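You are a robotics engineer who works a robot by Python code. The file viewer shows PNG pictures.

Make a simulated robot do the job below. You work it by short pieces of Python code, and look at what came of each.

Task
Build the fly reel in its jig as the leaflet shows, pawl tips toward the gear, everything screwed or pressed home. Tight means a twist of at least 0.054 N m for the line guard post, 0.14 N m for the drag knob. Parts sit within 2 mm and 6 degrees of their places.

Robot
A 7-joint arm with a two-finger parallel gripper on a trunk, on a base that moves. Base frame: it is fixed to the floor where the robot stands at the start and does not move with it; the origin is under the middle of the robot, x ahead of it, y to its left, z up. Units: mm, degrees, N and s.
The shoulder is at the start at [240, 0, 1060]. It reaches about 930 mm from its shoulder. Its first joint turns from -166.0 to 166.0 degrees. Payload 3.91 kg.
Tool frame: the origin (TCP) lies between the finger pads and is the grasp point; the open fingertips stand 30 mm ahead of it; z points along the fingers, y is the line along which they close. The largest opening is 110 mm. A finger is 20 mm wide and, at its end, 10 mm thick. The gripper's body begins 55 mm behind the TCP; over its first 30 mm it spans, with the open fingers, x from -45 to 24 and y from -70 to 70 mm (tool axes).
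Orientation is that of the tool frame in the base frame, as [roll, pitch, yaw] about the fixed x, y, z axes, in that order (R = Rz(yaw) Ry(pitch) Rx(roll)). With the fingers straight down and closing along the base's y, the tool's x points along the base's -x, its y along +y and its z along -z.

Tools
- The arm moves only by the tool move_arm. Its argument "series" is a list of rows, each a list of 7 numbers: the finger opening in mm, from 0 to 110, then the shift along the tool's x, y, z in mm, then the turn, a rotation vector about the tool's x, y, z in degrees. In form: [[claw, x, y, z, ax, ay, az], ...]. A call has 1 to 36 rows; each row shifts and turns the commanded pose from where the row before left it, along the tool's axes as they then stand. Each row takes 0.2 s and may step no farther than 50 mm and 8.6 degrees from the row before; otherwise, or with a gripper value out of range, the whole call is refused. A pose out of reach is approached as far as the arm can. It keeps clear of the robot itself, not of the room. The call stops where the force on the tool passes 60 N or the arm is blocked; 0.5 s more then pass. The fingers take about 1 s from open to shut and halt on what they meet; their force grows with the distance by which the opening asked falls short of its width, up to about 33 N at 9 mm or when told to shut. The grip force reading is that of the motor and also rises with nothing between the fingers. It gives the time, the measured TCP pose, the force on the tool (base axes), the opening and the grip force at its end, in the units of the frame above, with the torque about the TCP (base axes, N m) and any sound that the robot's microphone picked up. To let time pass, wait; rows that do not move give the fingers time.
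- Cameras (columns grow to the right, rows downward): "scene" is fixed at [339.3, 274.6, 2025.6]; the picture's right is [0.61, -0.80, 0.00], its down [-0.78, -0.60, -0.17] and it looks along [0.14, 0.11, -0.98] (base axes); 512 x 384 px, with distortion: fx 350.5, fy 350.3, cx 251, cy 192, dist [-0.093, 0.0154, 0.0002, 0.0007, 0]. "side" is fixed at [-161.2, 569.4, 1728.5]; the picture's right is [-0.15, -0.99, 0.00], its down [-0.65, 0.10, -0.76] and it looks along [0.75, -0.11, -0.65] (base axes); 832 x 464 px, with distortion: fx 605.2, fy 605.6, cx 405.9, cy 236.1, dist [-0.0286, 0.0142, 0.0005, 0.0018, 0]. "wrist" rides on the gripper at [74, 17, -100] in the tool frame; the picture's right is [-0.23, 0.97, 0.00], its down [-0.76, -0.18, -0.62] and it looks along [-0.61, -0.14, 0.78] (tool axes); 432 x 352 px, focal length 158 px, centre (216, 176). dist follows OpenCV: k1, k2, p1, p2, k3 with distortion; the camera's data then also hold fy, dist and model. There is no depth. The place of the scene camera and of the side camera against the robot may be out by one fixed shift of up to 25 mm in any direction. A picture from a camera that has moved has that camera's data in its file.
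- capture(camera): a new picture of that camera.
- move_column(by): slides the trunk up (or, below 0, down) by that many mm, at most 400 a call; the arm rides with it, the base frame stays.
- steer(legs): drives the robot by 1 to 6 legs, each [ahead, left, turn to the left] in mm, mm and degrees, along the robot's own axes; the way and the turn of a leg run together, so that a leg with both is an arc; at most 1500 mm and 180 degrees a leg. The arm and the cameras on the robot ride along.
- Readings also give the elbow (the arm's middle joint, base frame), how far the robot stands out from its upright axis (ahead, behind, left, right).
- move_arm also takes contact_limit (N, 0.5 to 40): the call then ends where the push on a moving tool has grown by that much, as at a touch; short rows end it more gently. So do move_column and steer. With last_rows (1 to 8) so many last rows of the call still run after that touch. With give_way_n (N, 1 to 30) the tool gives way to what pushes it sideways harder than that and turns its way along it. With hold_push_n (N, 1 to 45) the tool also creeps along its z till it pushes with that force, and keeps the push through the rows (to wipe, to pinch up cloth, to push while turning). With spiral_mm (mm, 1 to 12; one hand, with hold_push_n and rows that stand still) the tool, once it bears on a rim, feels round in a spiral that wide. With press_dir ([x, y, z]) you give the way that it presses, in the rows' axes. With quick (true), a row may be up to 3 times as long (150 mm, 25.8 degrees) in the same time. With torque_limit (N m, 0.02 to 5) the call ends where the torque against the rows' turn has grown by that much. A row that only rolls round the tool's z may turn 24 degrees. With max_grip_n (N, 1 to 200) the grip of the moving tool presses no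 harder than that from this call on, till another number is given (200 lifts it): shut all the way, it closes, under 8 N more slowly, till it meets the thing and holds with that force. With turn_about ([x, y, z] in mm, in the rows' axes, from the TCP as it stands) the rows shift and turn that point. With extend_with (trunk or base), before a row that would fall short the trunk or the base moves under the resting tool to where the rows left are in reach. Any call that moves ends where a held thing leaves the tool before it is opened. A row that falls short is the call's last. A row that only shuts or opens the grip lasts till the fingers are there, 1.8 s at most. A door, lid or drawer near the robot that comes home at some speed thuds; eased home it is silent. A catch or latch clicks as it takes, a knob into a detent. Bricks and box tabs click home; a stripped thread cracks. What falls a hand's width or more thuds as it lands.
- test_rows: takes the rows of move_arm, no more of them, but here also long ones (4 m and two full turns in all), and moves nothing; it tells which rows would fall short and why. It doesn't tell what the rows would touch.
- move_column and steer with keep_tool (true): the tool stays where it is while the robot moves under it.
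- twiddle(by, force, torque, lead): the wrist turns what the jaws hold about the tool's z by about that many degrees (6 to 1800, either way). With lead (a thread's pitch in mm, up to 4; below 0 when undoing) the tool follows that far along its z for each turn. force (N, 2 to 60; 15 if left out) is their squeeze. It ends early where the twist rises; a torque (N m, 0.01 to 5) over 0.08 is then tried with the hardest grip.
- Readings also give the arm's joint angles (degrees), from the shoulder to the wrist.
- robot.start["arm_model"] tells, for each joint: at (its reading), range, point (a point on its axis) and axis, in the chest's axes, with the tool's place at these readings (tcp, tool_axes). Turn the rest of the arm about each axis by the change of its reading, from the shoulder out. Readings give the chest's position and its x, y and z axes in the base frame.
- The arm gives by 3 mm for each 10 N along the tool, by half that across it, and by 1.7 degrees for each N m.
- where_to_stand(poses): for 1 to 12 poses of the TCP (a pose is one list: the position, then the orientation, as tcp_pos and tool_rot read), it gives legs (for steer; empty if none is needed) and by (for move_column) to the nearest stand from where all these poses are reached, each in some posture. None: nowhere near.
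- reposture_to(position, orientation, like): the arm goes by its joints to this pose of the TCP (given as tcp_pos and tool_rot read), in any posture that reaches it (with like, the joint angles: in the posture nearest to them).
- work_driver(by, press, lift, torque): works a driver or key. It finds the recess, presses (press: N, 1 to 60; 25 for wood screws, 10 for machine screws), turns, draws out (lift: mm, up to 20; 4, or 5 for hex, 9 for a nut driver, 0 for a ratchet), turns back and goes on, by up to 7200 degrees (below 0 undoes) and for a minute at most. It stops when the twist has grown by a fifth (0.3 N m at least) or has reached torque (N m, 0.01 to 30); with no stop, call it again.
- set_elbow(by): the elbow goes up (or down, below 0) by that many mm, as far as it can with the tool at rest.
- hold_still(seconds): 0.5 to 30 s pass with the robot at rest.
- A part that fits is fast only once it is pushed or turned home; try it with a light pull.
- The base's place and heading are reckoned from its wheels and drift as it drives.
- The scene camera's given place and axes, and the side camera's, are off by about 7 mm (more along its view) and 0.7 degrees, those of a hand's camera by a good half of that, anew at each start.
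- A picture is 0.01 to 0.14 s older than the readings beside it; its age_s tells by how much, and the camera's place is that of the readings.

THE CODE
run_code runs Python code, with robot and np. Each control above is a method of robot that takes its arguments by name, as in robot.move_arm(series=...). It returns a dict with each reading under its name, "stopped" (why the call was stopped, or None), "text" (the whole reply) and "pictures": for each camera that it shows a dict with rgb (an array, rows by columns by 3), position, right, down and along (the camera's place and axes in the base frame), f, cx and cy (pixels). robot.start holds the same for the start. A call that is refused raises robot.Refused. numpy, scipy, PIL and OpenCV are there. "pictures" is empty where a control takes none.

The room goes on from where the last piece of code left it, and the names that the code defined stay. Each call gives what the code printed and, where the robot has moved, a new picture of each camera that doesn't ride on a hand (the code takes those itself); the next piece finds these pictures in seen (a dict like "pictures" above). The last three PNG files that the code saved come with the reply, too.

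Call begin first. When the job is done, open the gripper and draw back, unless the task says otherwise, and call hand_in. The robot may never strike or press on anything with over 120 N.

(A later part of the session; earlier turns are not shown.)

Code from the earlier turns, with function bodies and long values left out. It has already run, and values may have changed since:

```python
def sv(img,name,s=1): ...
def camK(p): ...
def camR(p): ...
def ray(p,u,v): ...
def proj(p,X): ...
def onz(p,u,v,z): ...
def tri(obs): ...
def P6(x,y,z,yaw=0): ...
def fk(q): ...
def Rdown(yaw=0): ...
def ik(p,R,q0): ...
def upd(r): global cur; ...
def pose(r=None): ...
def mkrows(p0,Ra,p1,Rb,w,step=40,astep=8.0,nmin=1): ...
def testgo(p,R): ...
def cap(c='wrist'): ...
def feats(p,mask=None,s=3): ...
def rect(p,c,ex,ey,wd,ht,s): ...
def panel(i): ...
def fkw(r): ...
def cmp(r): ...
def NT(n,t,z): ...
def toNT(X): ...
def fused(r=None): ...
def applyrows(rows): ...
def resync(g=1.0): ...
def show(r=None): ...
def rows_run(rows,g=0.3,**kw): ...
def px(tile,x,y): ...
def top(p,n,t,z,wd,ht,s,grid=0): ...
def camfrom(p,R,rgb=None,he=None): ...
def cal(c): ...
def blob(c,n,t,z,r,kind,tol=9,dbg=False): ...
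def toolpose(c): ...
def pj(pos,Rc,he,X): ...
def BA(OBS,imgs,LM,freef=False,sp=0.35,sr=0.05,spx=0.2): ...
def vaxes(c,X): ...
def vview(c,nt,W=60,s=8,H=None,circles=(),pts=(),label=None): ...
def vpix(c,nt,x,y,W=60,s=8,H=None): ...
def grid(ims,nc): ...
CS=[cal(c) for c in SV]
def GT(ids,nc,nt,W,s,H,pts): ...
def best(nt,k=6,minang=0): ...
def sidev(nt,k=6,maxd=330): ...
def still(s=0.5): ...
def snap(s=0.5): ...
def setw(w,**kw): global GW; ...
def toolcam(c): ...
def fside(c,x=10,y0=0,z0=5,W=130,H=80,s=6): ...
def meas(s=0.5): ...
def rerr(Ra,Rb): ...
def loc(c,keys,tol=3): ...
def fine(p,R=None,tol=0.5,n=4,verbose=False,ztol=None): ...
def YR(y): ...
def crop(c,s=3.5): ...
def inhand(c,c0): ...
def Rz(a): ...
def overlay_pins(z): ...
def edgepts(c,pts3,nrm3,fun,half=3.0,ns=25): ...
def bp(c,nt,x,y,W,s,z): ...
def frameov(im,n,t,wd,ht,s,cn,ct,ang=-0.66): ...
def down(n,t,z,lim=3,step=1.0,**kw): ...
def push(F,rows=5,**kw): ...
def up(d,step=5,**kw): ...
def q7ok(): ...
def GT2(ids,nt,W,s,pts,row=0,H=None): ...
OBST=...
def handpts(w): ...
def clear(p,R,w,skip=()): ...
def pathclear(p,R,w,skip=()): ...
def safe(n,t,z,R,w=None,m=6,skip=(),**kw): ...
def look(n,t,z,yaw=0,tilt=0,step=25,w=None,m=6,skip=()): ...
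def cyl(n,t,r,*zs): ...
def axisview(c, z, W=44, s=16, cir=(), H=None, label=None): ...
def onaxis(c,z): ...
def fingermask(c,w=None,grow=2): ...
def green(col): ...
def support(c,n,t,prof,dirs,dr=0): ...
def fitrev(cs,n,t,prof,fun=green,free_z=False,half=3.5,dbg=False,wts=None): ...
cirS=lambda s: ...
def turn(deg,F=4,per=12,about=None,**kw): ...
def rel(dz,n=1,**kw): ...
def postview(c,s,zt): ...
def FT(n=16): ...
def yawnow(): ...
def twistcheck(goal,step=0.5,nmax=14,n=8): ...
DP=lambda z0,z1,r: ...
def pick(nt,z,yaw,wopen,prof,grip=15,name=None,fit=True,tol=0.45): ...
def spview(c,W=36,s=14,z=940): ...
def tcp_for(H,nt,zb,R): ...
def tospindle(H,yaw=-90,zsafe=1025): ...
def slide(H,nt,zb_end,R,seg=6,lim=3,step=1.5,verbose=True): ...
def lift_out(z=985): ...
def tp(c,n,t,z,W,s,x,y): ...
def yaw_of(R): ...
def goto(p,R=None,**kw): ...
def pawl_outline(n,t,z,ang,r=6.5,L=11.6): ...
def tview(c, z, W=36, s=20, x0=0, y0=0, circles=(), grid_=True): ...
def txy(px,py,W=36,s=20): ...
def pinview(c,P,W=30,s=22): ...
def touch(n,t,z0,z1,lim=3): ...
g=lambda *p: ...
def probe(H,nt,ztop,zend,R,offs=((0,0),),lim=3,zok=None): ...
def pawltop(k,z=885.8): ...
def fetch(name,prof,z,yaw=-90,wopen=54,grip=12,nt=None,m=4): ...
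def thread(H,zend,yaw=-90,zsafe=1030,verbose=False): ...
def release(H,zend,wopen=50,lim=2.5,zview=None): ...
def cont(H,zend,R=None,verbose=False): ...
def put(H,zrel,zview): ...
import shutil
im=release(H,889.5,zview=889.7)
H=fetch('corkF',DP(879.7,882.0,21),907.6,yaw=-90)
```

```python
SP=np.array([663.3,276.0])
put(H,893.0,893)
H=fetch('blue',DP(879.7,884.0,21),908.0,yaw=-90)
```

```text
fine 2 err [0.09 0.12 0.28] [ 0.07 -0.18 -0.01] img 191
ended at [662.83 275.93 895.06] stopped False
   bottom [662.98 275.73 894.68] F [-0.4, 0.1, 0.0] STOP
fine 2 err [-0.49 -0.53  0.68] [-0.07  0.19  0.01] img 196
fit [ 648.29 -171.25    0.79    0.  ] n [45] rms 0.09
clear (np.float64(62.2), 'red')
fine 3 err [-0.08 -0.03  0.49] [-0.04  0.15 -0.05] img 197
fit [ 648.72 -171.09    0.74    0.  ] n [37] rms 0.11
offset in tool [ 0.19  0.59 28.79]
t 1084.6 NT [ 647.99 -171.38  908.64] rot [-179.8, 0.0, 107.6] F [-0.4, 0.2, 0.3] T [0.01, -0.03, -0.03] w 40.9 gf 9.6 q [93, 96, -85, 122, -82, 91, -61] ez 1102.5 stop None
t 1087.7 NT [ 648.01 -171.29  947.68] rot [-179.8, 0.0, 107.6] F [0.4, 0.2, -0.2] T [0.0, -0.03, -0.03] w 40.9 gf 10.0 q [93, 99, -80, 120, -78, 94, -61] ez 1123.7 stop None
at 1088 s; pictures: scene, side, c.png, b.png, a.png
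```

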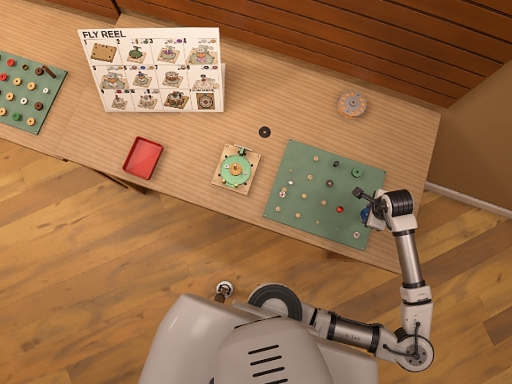

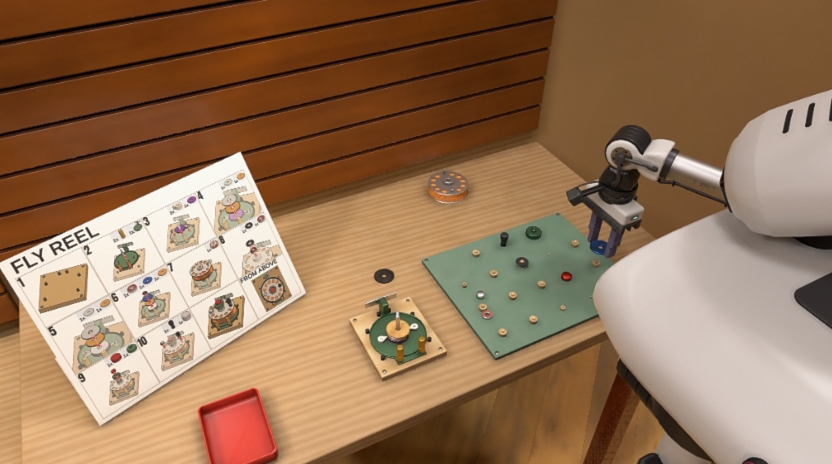

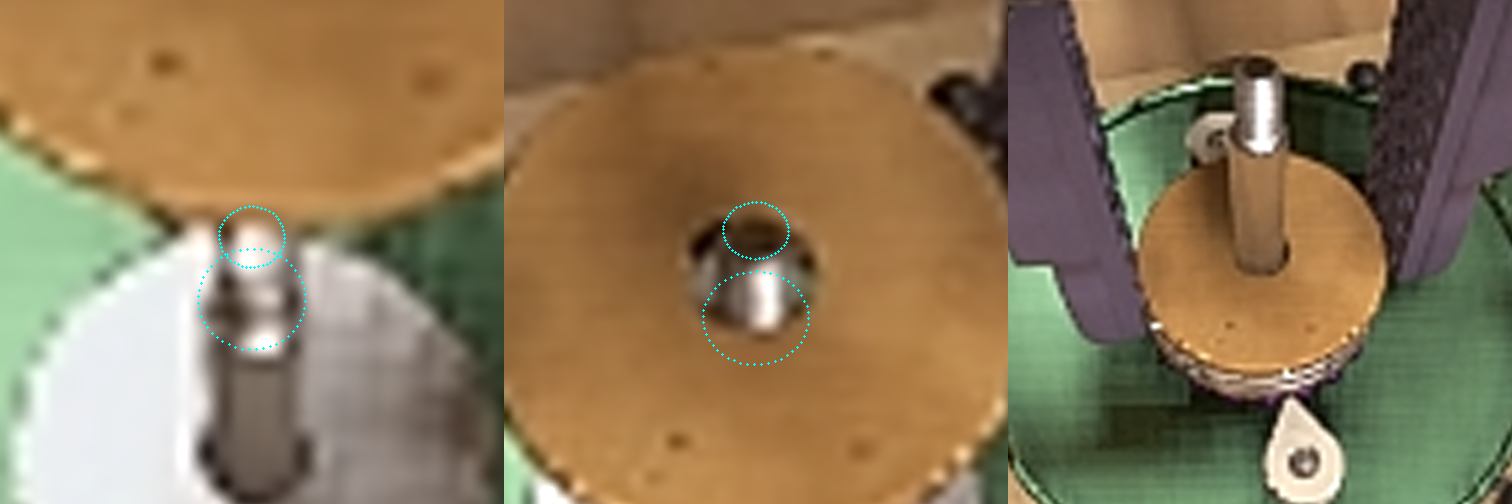

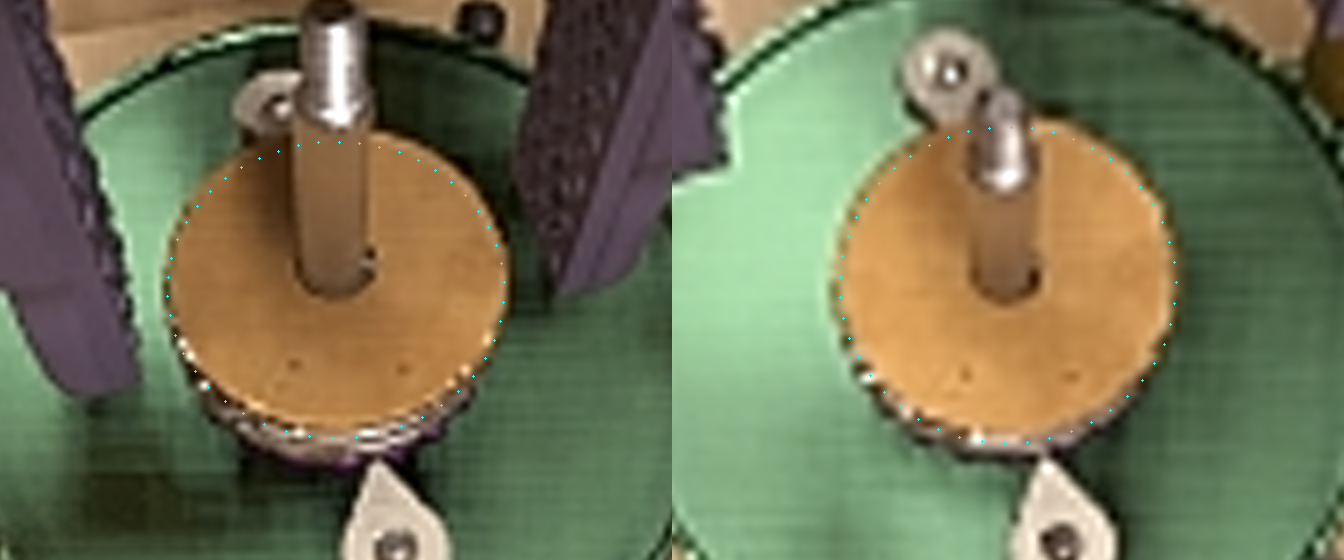

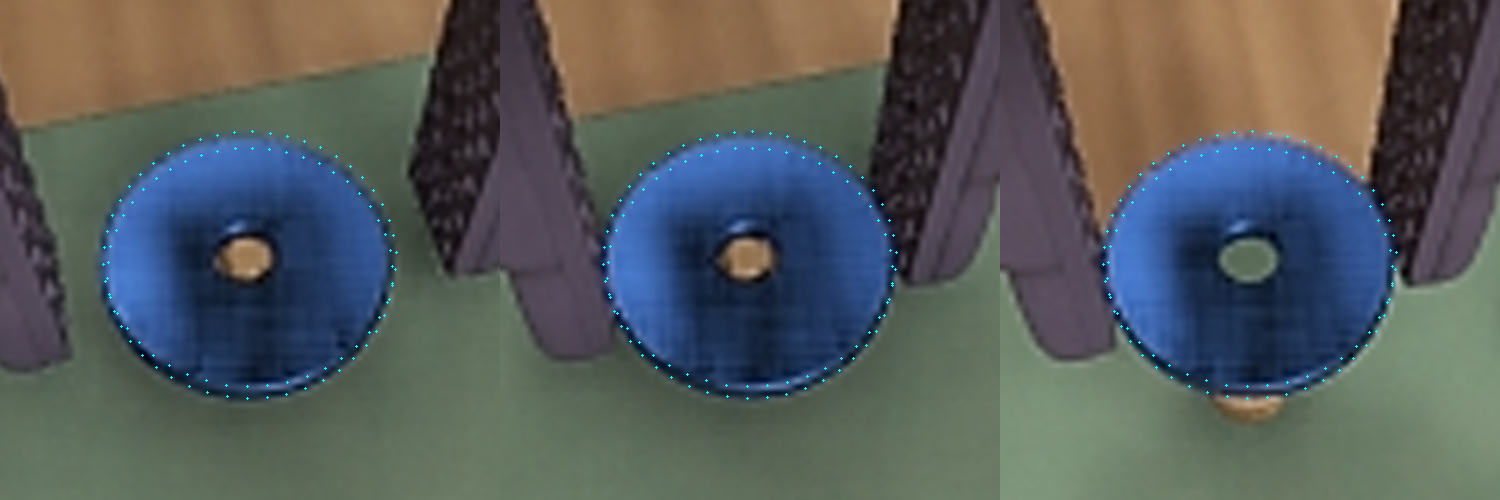

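```python
H['off'][0]=0.4
b,stp=thread(H,899.5);shutil.copy('a.png','c.png')
if stp: b,stp,c2=cont(H,899.5)
assert not stp
im=release(H,894.5,zview=899);sv(im,'b.png')
OBST['gear']=(*SP,21,900)
BR=np.array([583.5,-166.7])
safe(*SP,1000,YR(-90));safe(*BR,1000,YR(-90),w=36)
ids=[look(*BR,930,-90),look(*BR,930,-180),look(*BR,930,-20)]
sv(np.hstack([top(CS[k],*BR,876.5,30,30,16,5) for k in ids]),'a.png')
```

```text
fine 2 err [-0.72  0.03 -0.29] [-0.05  0.17  0.03] img 201
ended at [663.04 276.42 929.77] stopped True
ended at [663.46 276.77 899.47] stopped False
   bottom [663.54 275.55 897.65] F [-0.3, 0.6, 0.5] 
   bottom [663.05 275.55 896.59] F [1.3, -0.2, 0.2] STOP
Traceback (most recent call last):
  File "code35", line 49, in look
    safe(n,t,z,R,w=w,step=step,settle=1,m=m,skip=skip)
    ~~~~^^^^^^^^^^^^^^^^^^^^^^^^^^^^^^^^^^^^^^^^^^^^^^
  File "code35", line 43, in safe
    cl=min(pathclear(NT(n,t,z),R,ww,skip) for ww in {GW,GW if w is None else w})
  File "code35", line 43, in <genexpr>
    cl=min(pathclear(NT(n,t,z),R,ww,skip) for ww in {GW,GW if w is None else w})
           ~~~~~~~~~^^^^^^^^^^^^^^^^^^^^^
  File "code35", line 41, in pathclear
    return min(clear(CMD[0]+(p-CMD[0])*s,CMD[1]@Rot.from_rotvec(rv*s).as_matrix(),w,skip) for s in np.linspace(0.05,1,40))
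TypeError: '<' not supported between instances of 'str' and 'NoneType'
at 1125 s; pictures: scene, side, a.png, c.png, b.png
```

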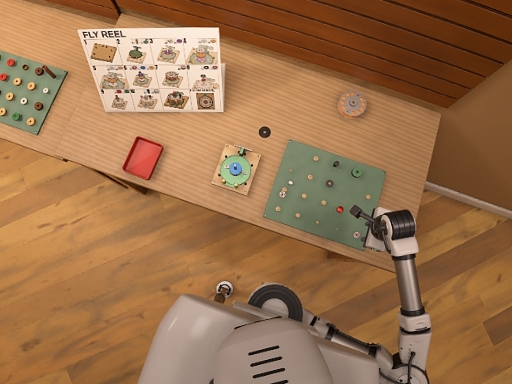

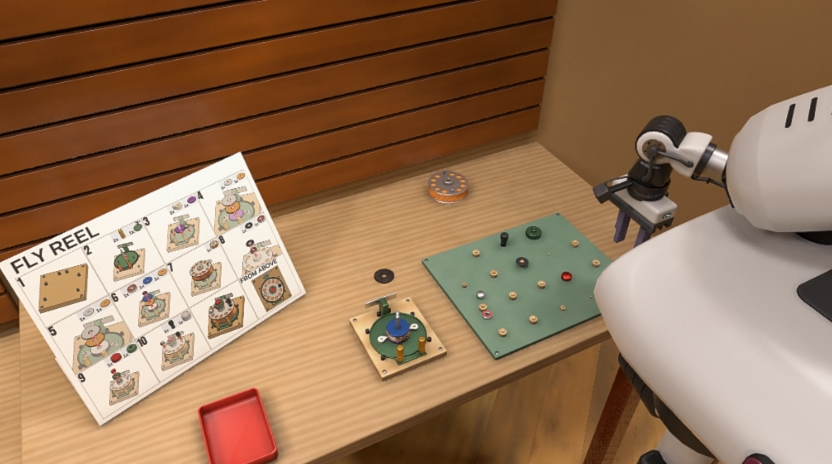

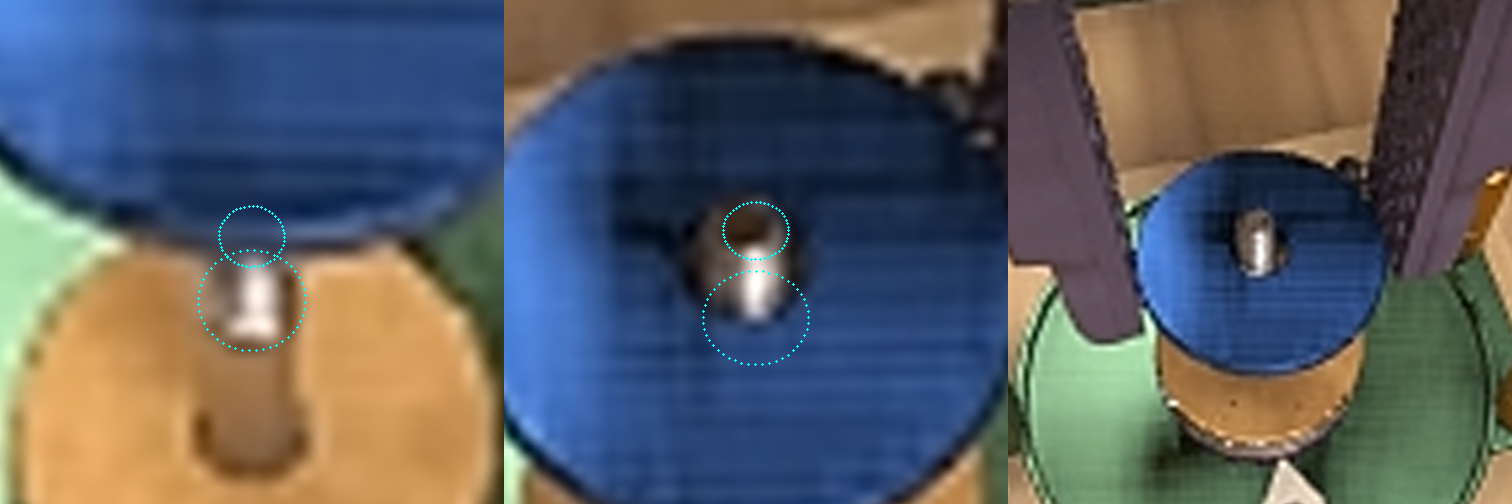

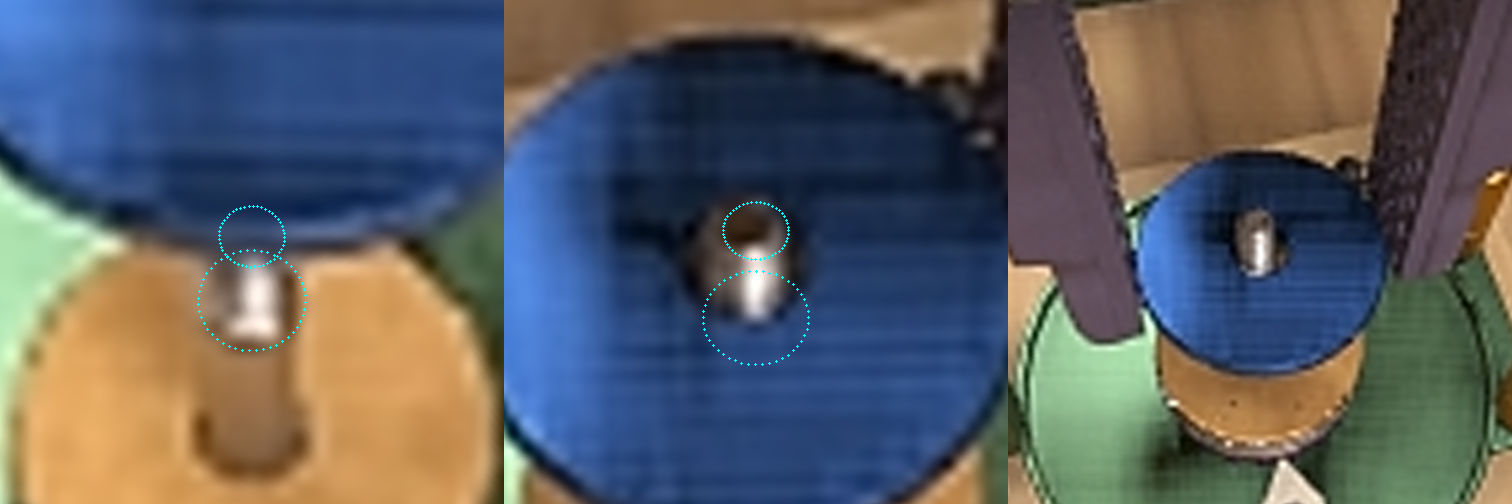

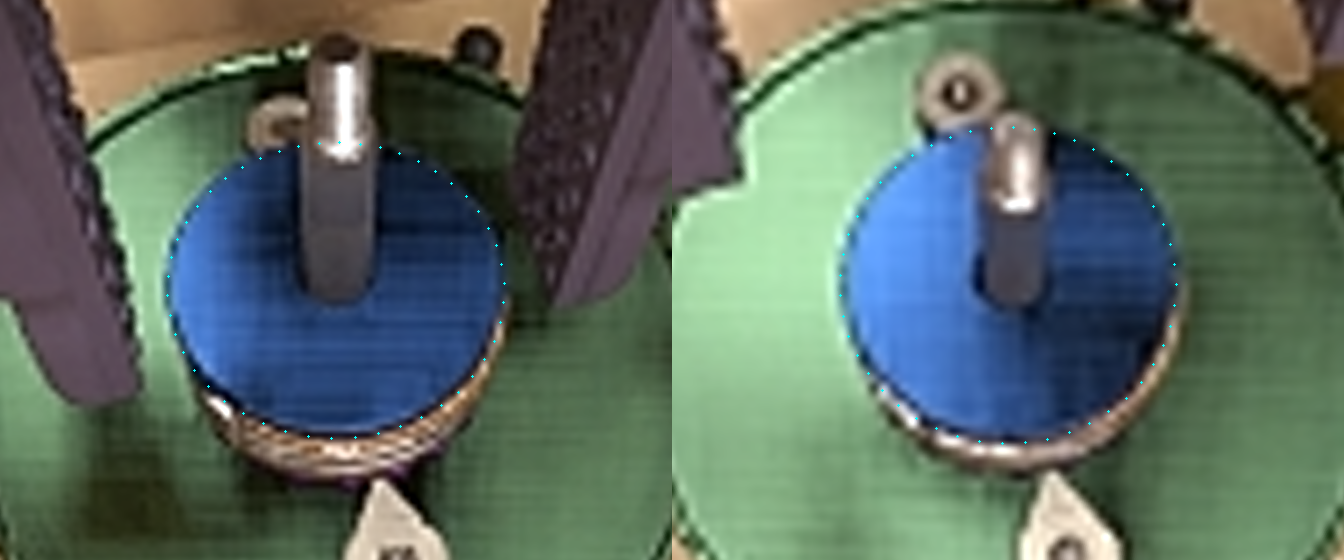

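```python
_clear0=clear
def clear(*a,**k):
    d,nm=_clear0(*a,**k);return (float(d),nm or '-')
ids=[look(*BR,930,-90),look(*BR,930,-180),look(*BR,930,-20)]
sv(np.hstack([top(CS[k],*BR,876.5,30,30,16,5) for k in ids]),'a.png')
sv(np.hstack([vview(CS[k],(*BR,875),30,16,circles=cyl(*BR,9.5,871,876.5)) for k in ids]),'b.png')
```

```text
207 (np.float64(583.5), np.float64(-166.7), 930, -90) [103.  97. -81. 132. -79.  92. -61.] 1115.0
208 (np.float64(583.5), np.float64(-166.7), 930, -180) [104. 106. -85. 132. -74.  84.  28.] 1167.2
209 (np.float64(583.5), np.float64(-166.7), 930, -20) [ 102.   92.  -79.  132.  -81.   97. -130.] 1090.9
at 1138 s; pictures: scene, side, a.png, b.png
```

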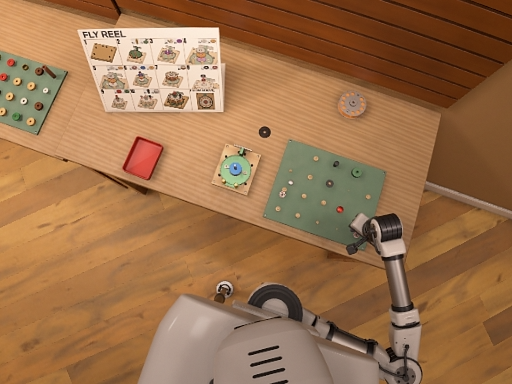

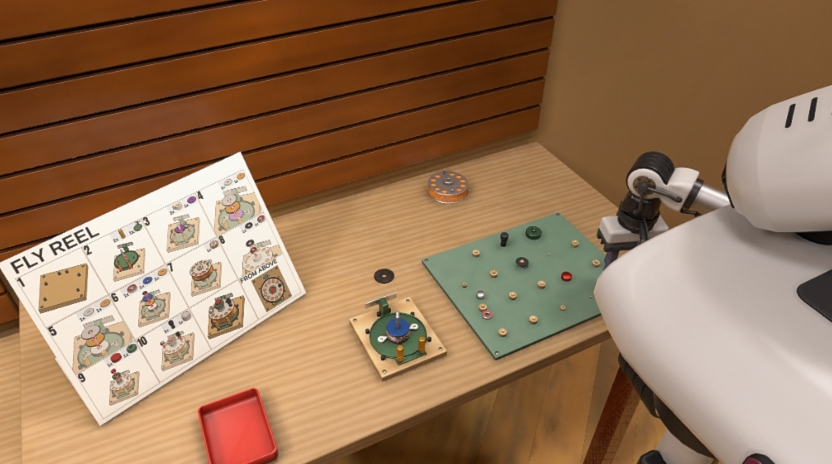

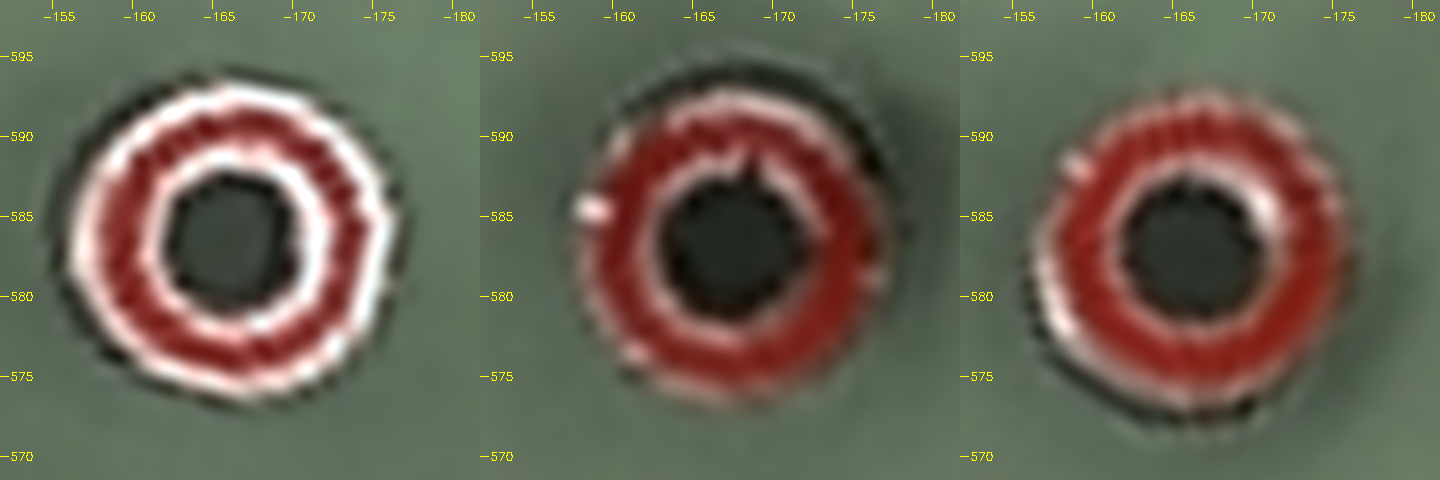

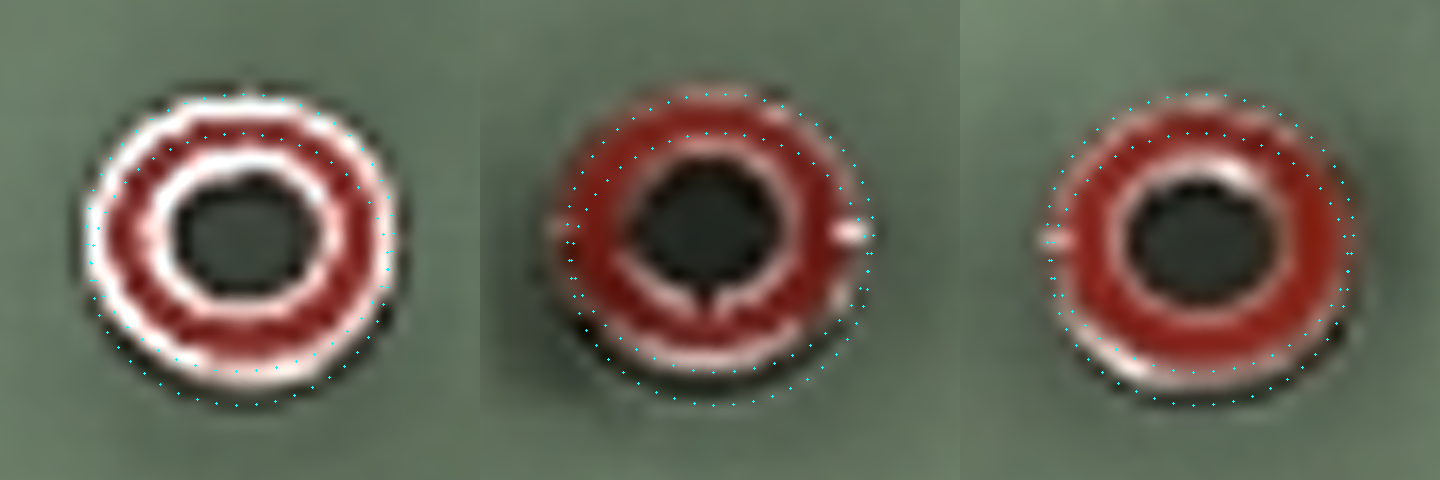

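```python
BR=np.array([583.3,-166.6])
safe(*BR,925,YR(-90),w=32);fine(NT(*BR,912),YR(-90),tol=0.7)
H=pick(BR,901.2,-90,32,[(871,10),(876.4,10)],grip=15,fit=False)
zt=H['off'][2]-5.4;print(H['off'],zt)
sv(tview(CS[-1],zt,W=30,s=20,circles=[(H['off'][0],0,4.7),(H['off'][0],0,10)]),'b.png')
```

```text
fine 2 err [ 0.34  0.05 -0.11] [0.1  0.09 0.09] img 210
fine 3 err [-0.22 -0.39 -0.42] [0.03 0.11 0.06] img 211
t 1154.5 NT [ 583.12 -167.02  900.83] rot [-179.9, 0.0, 107.7] F [-0.5, -1.0, -0.2] T [0.0, 0.02, 0.02] w 20.0 gf 13.1 q [103, 95, -85, 132, -83, 90, -61] ez 1100.8 stop None
t 1157.3 NT [ 582.95 -166.89  941.04] rot [-179.9, 0.0, 107.7] F [-1.0, 0.0, 0.5] T [0.01, -0.01, 0.0] w 20.0 gf 13.0 q [104, 98, -79, 131, -77, 93, -61] ez 1120.5 stop None
[ 0.35  0.   29.78] 24.383251821424444
at 1157 s; pictures: scene, side, a.png, b.png
```

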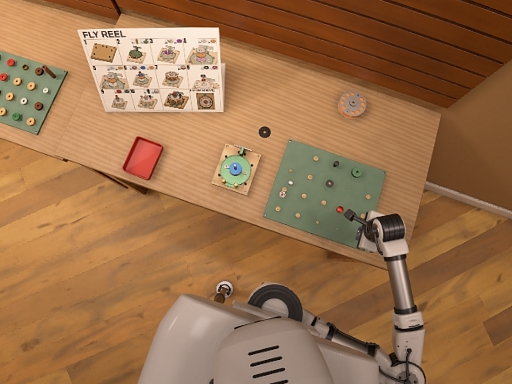

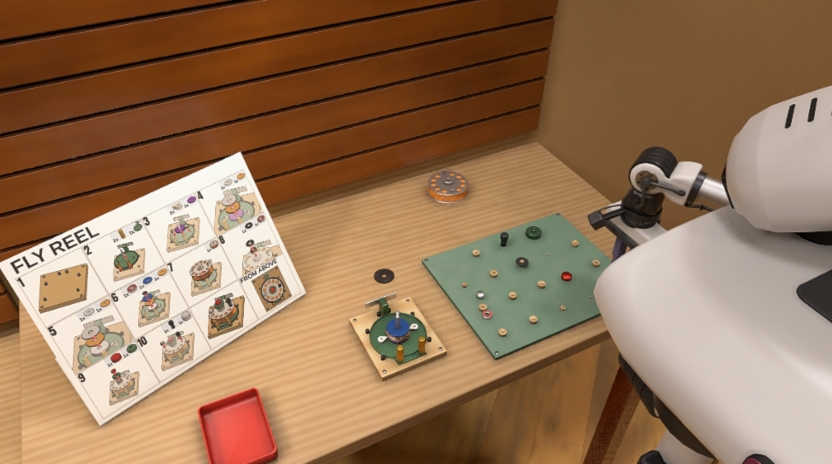

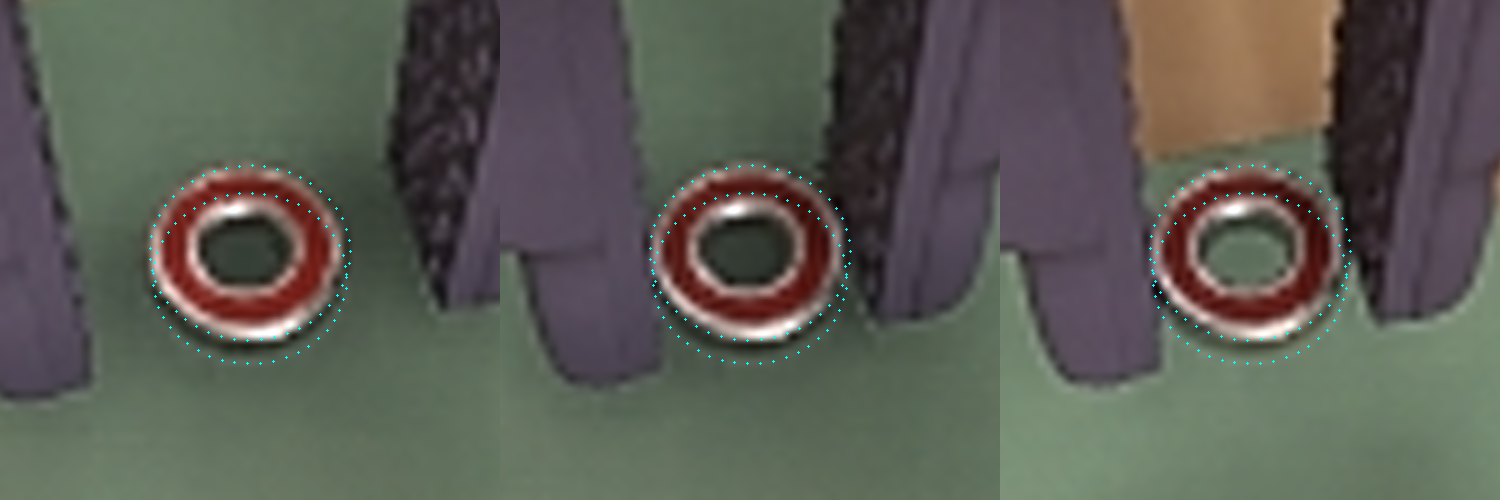

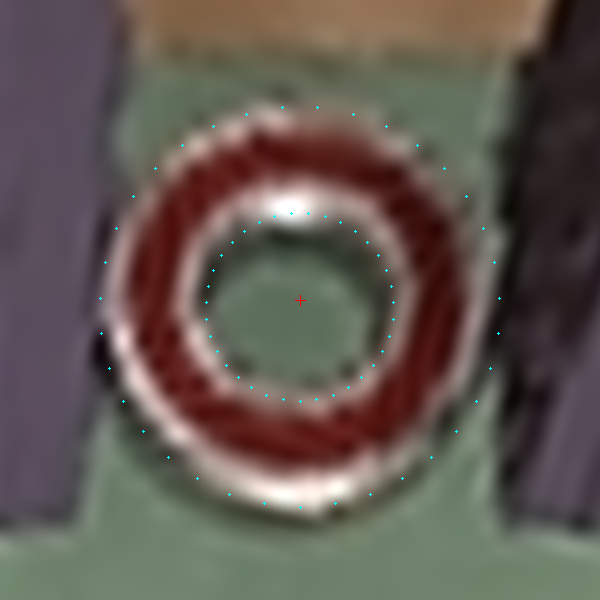

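```python
H['off'][:2]=[0.15,0.2];SP=np.array([663.1,275.8])
b,stp=thread(H,903.5,zsafe=1005);shutil.copy('a.png','c.png')
if stp: b,stp,c2=cont(H,903.5)
assert not stp
b,stp=slide(H,SP,897,YR(-90),seg=2.5,lim=3,step=0.6)
push(6,rows=4);m,Rm=fused();print('bottom',toNT(m+Rm@H['off']));rel(1.8)
setw(32);resync(1);c=snap();lift_out(990);c2=snap()
sv(np.hstack([vview(k,(*SP,900),84,8,70,circles=cyl(*SP,10,904.5)) for k in (c,c2)]),'b.png')
```

```text
fine 1 err [ 0.09  0.4  -0.11] [0.03 0.16 0.11] img 215
ended at [662.7  276.05 929.86] stopped True
ended at [663.6  274.91 902.93] stopped False
   bottom [662.47 276.03 901.07] F [0.5, 0.1, -0.2] STOP
t 1183.5 NT [662.27 276.05 930.78] rot [-180.0, -0.1, 107.7] F [1.2, 0.1, 7.0] T [-0.03, -0.01, 0.02] w 20.0 gf 12.5 q [27, 104, -87, 118, -76, 85, 0] ez 1153.9 stop None
bottom [662.46 276.27 901.  ]
t 1184.4 NT [663.13 275.98 930.88] rot [-179.9, 0.0, 107.7] F [-0.5, -0.5, 2.8] T [-0.02, 0.02, -0.01] w 20.0 gf 12.5 q [27, 104, -87, 118, -76, 86, 0] ez 1153.8 stop None
   mean F [-1.07, -0.94, 2.78]
at 1188 s; pictures: scene, side, a.png, c.png, b.png
```

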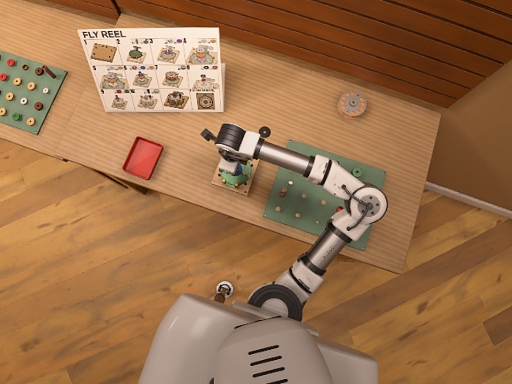

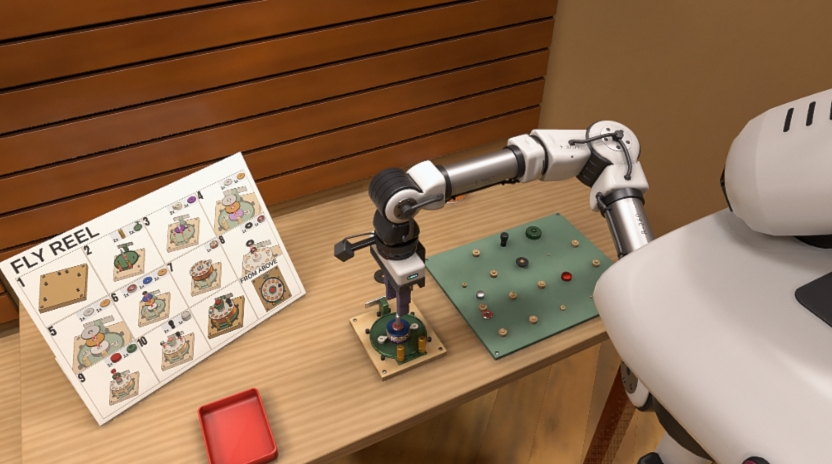

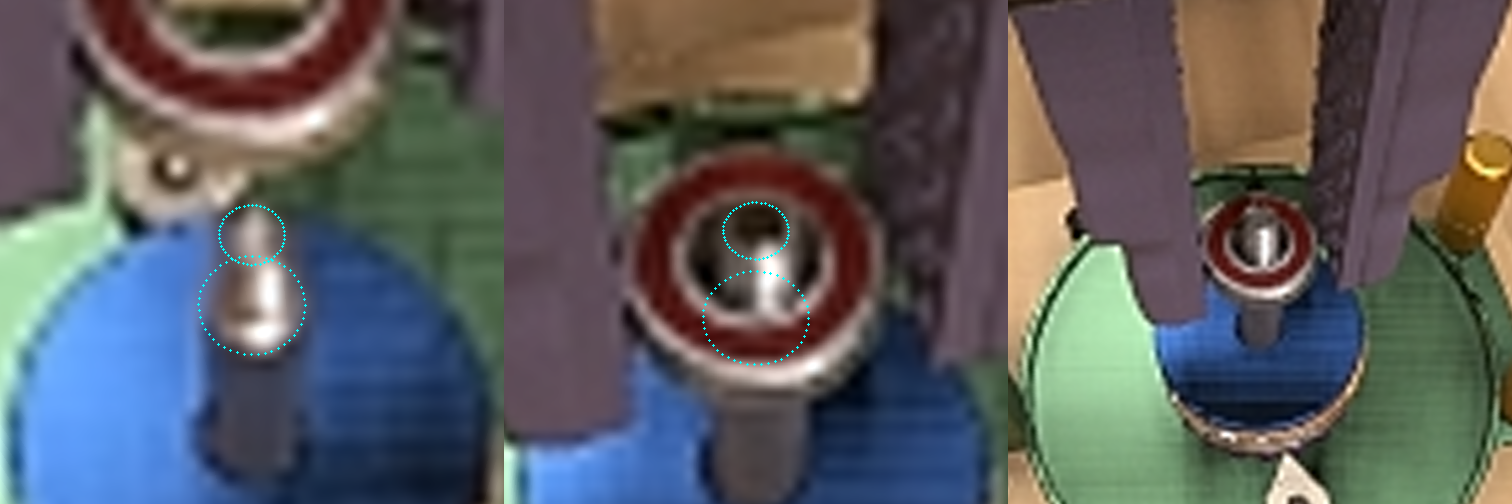

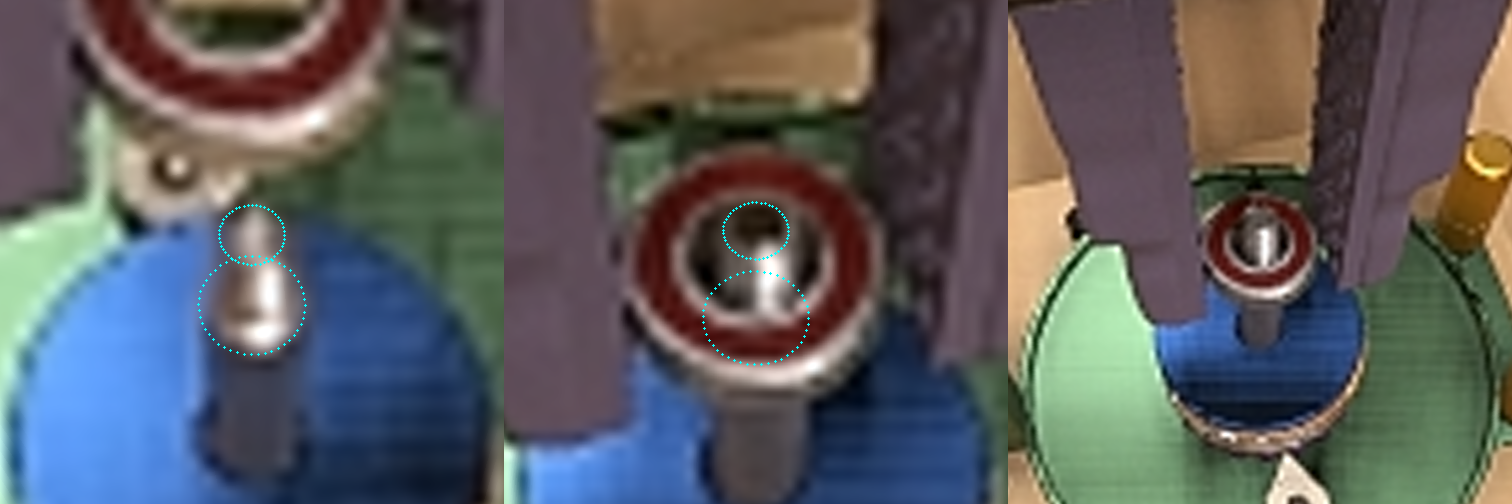

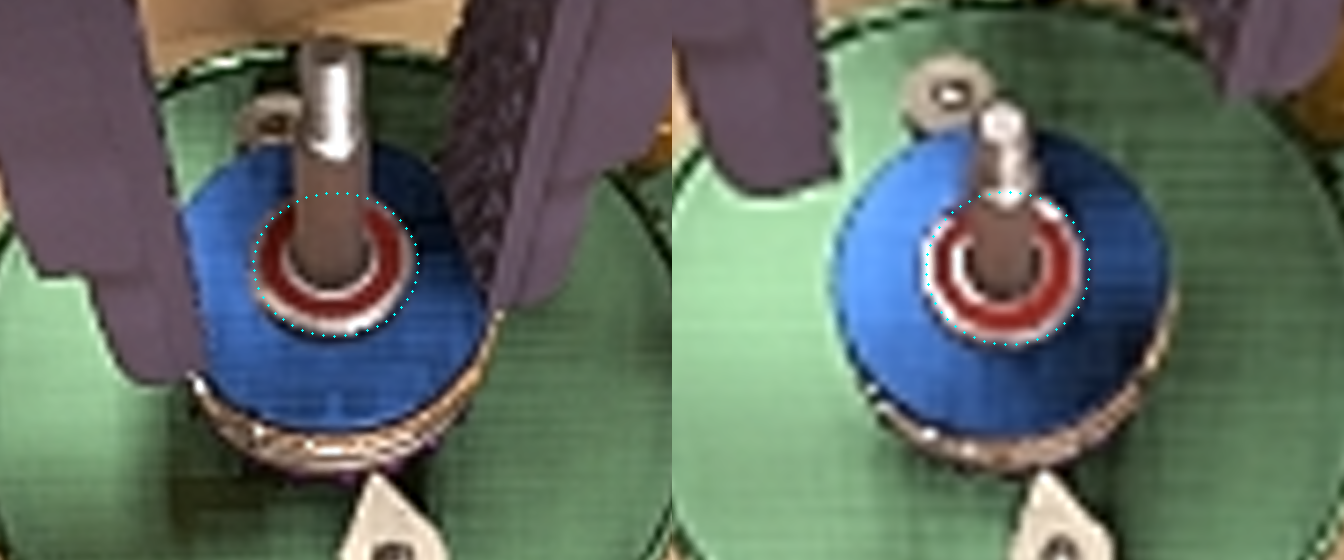

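```python
OBST['gear']=(*SP,21,906)
ids=[look(620,290,978,-180,w=110),look(705,262,980,0),look(663,225,980,-90),look(663,345,950,-90,w=110),look(590,276,960,0)]
sv(np.vstack([pawltop(k,886.2) for k in ids[:3]]),'a.png')
sv(np.hstack([vview(CS[k],(*SP,897),76,10) for k in ids[3:]]),'b.png')
```

```text
221 (620, 290, 978, -180) [ 26. 109. -81. 121. -70.  88.  97.] 1182.2
222 (705, 262, 980, 0) [ 27.  99. -78. 110. -77.  98. -96.] 1127.0
223 (663, 225, 980, -90) [ 37. 109. -81. 120. -70.  88.  -5.] 1184.6
224 (663, 345, 950, -90) [ 16. 108. -89. 109. -73.  85.   3.] 1174.9
225 (590, 276, 960, 0) [ 26. 100. -78. 128. -74.  93. -77.] 1137.8
at 1211 s; pictures: scene, side, a.png, b.png
```

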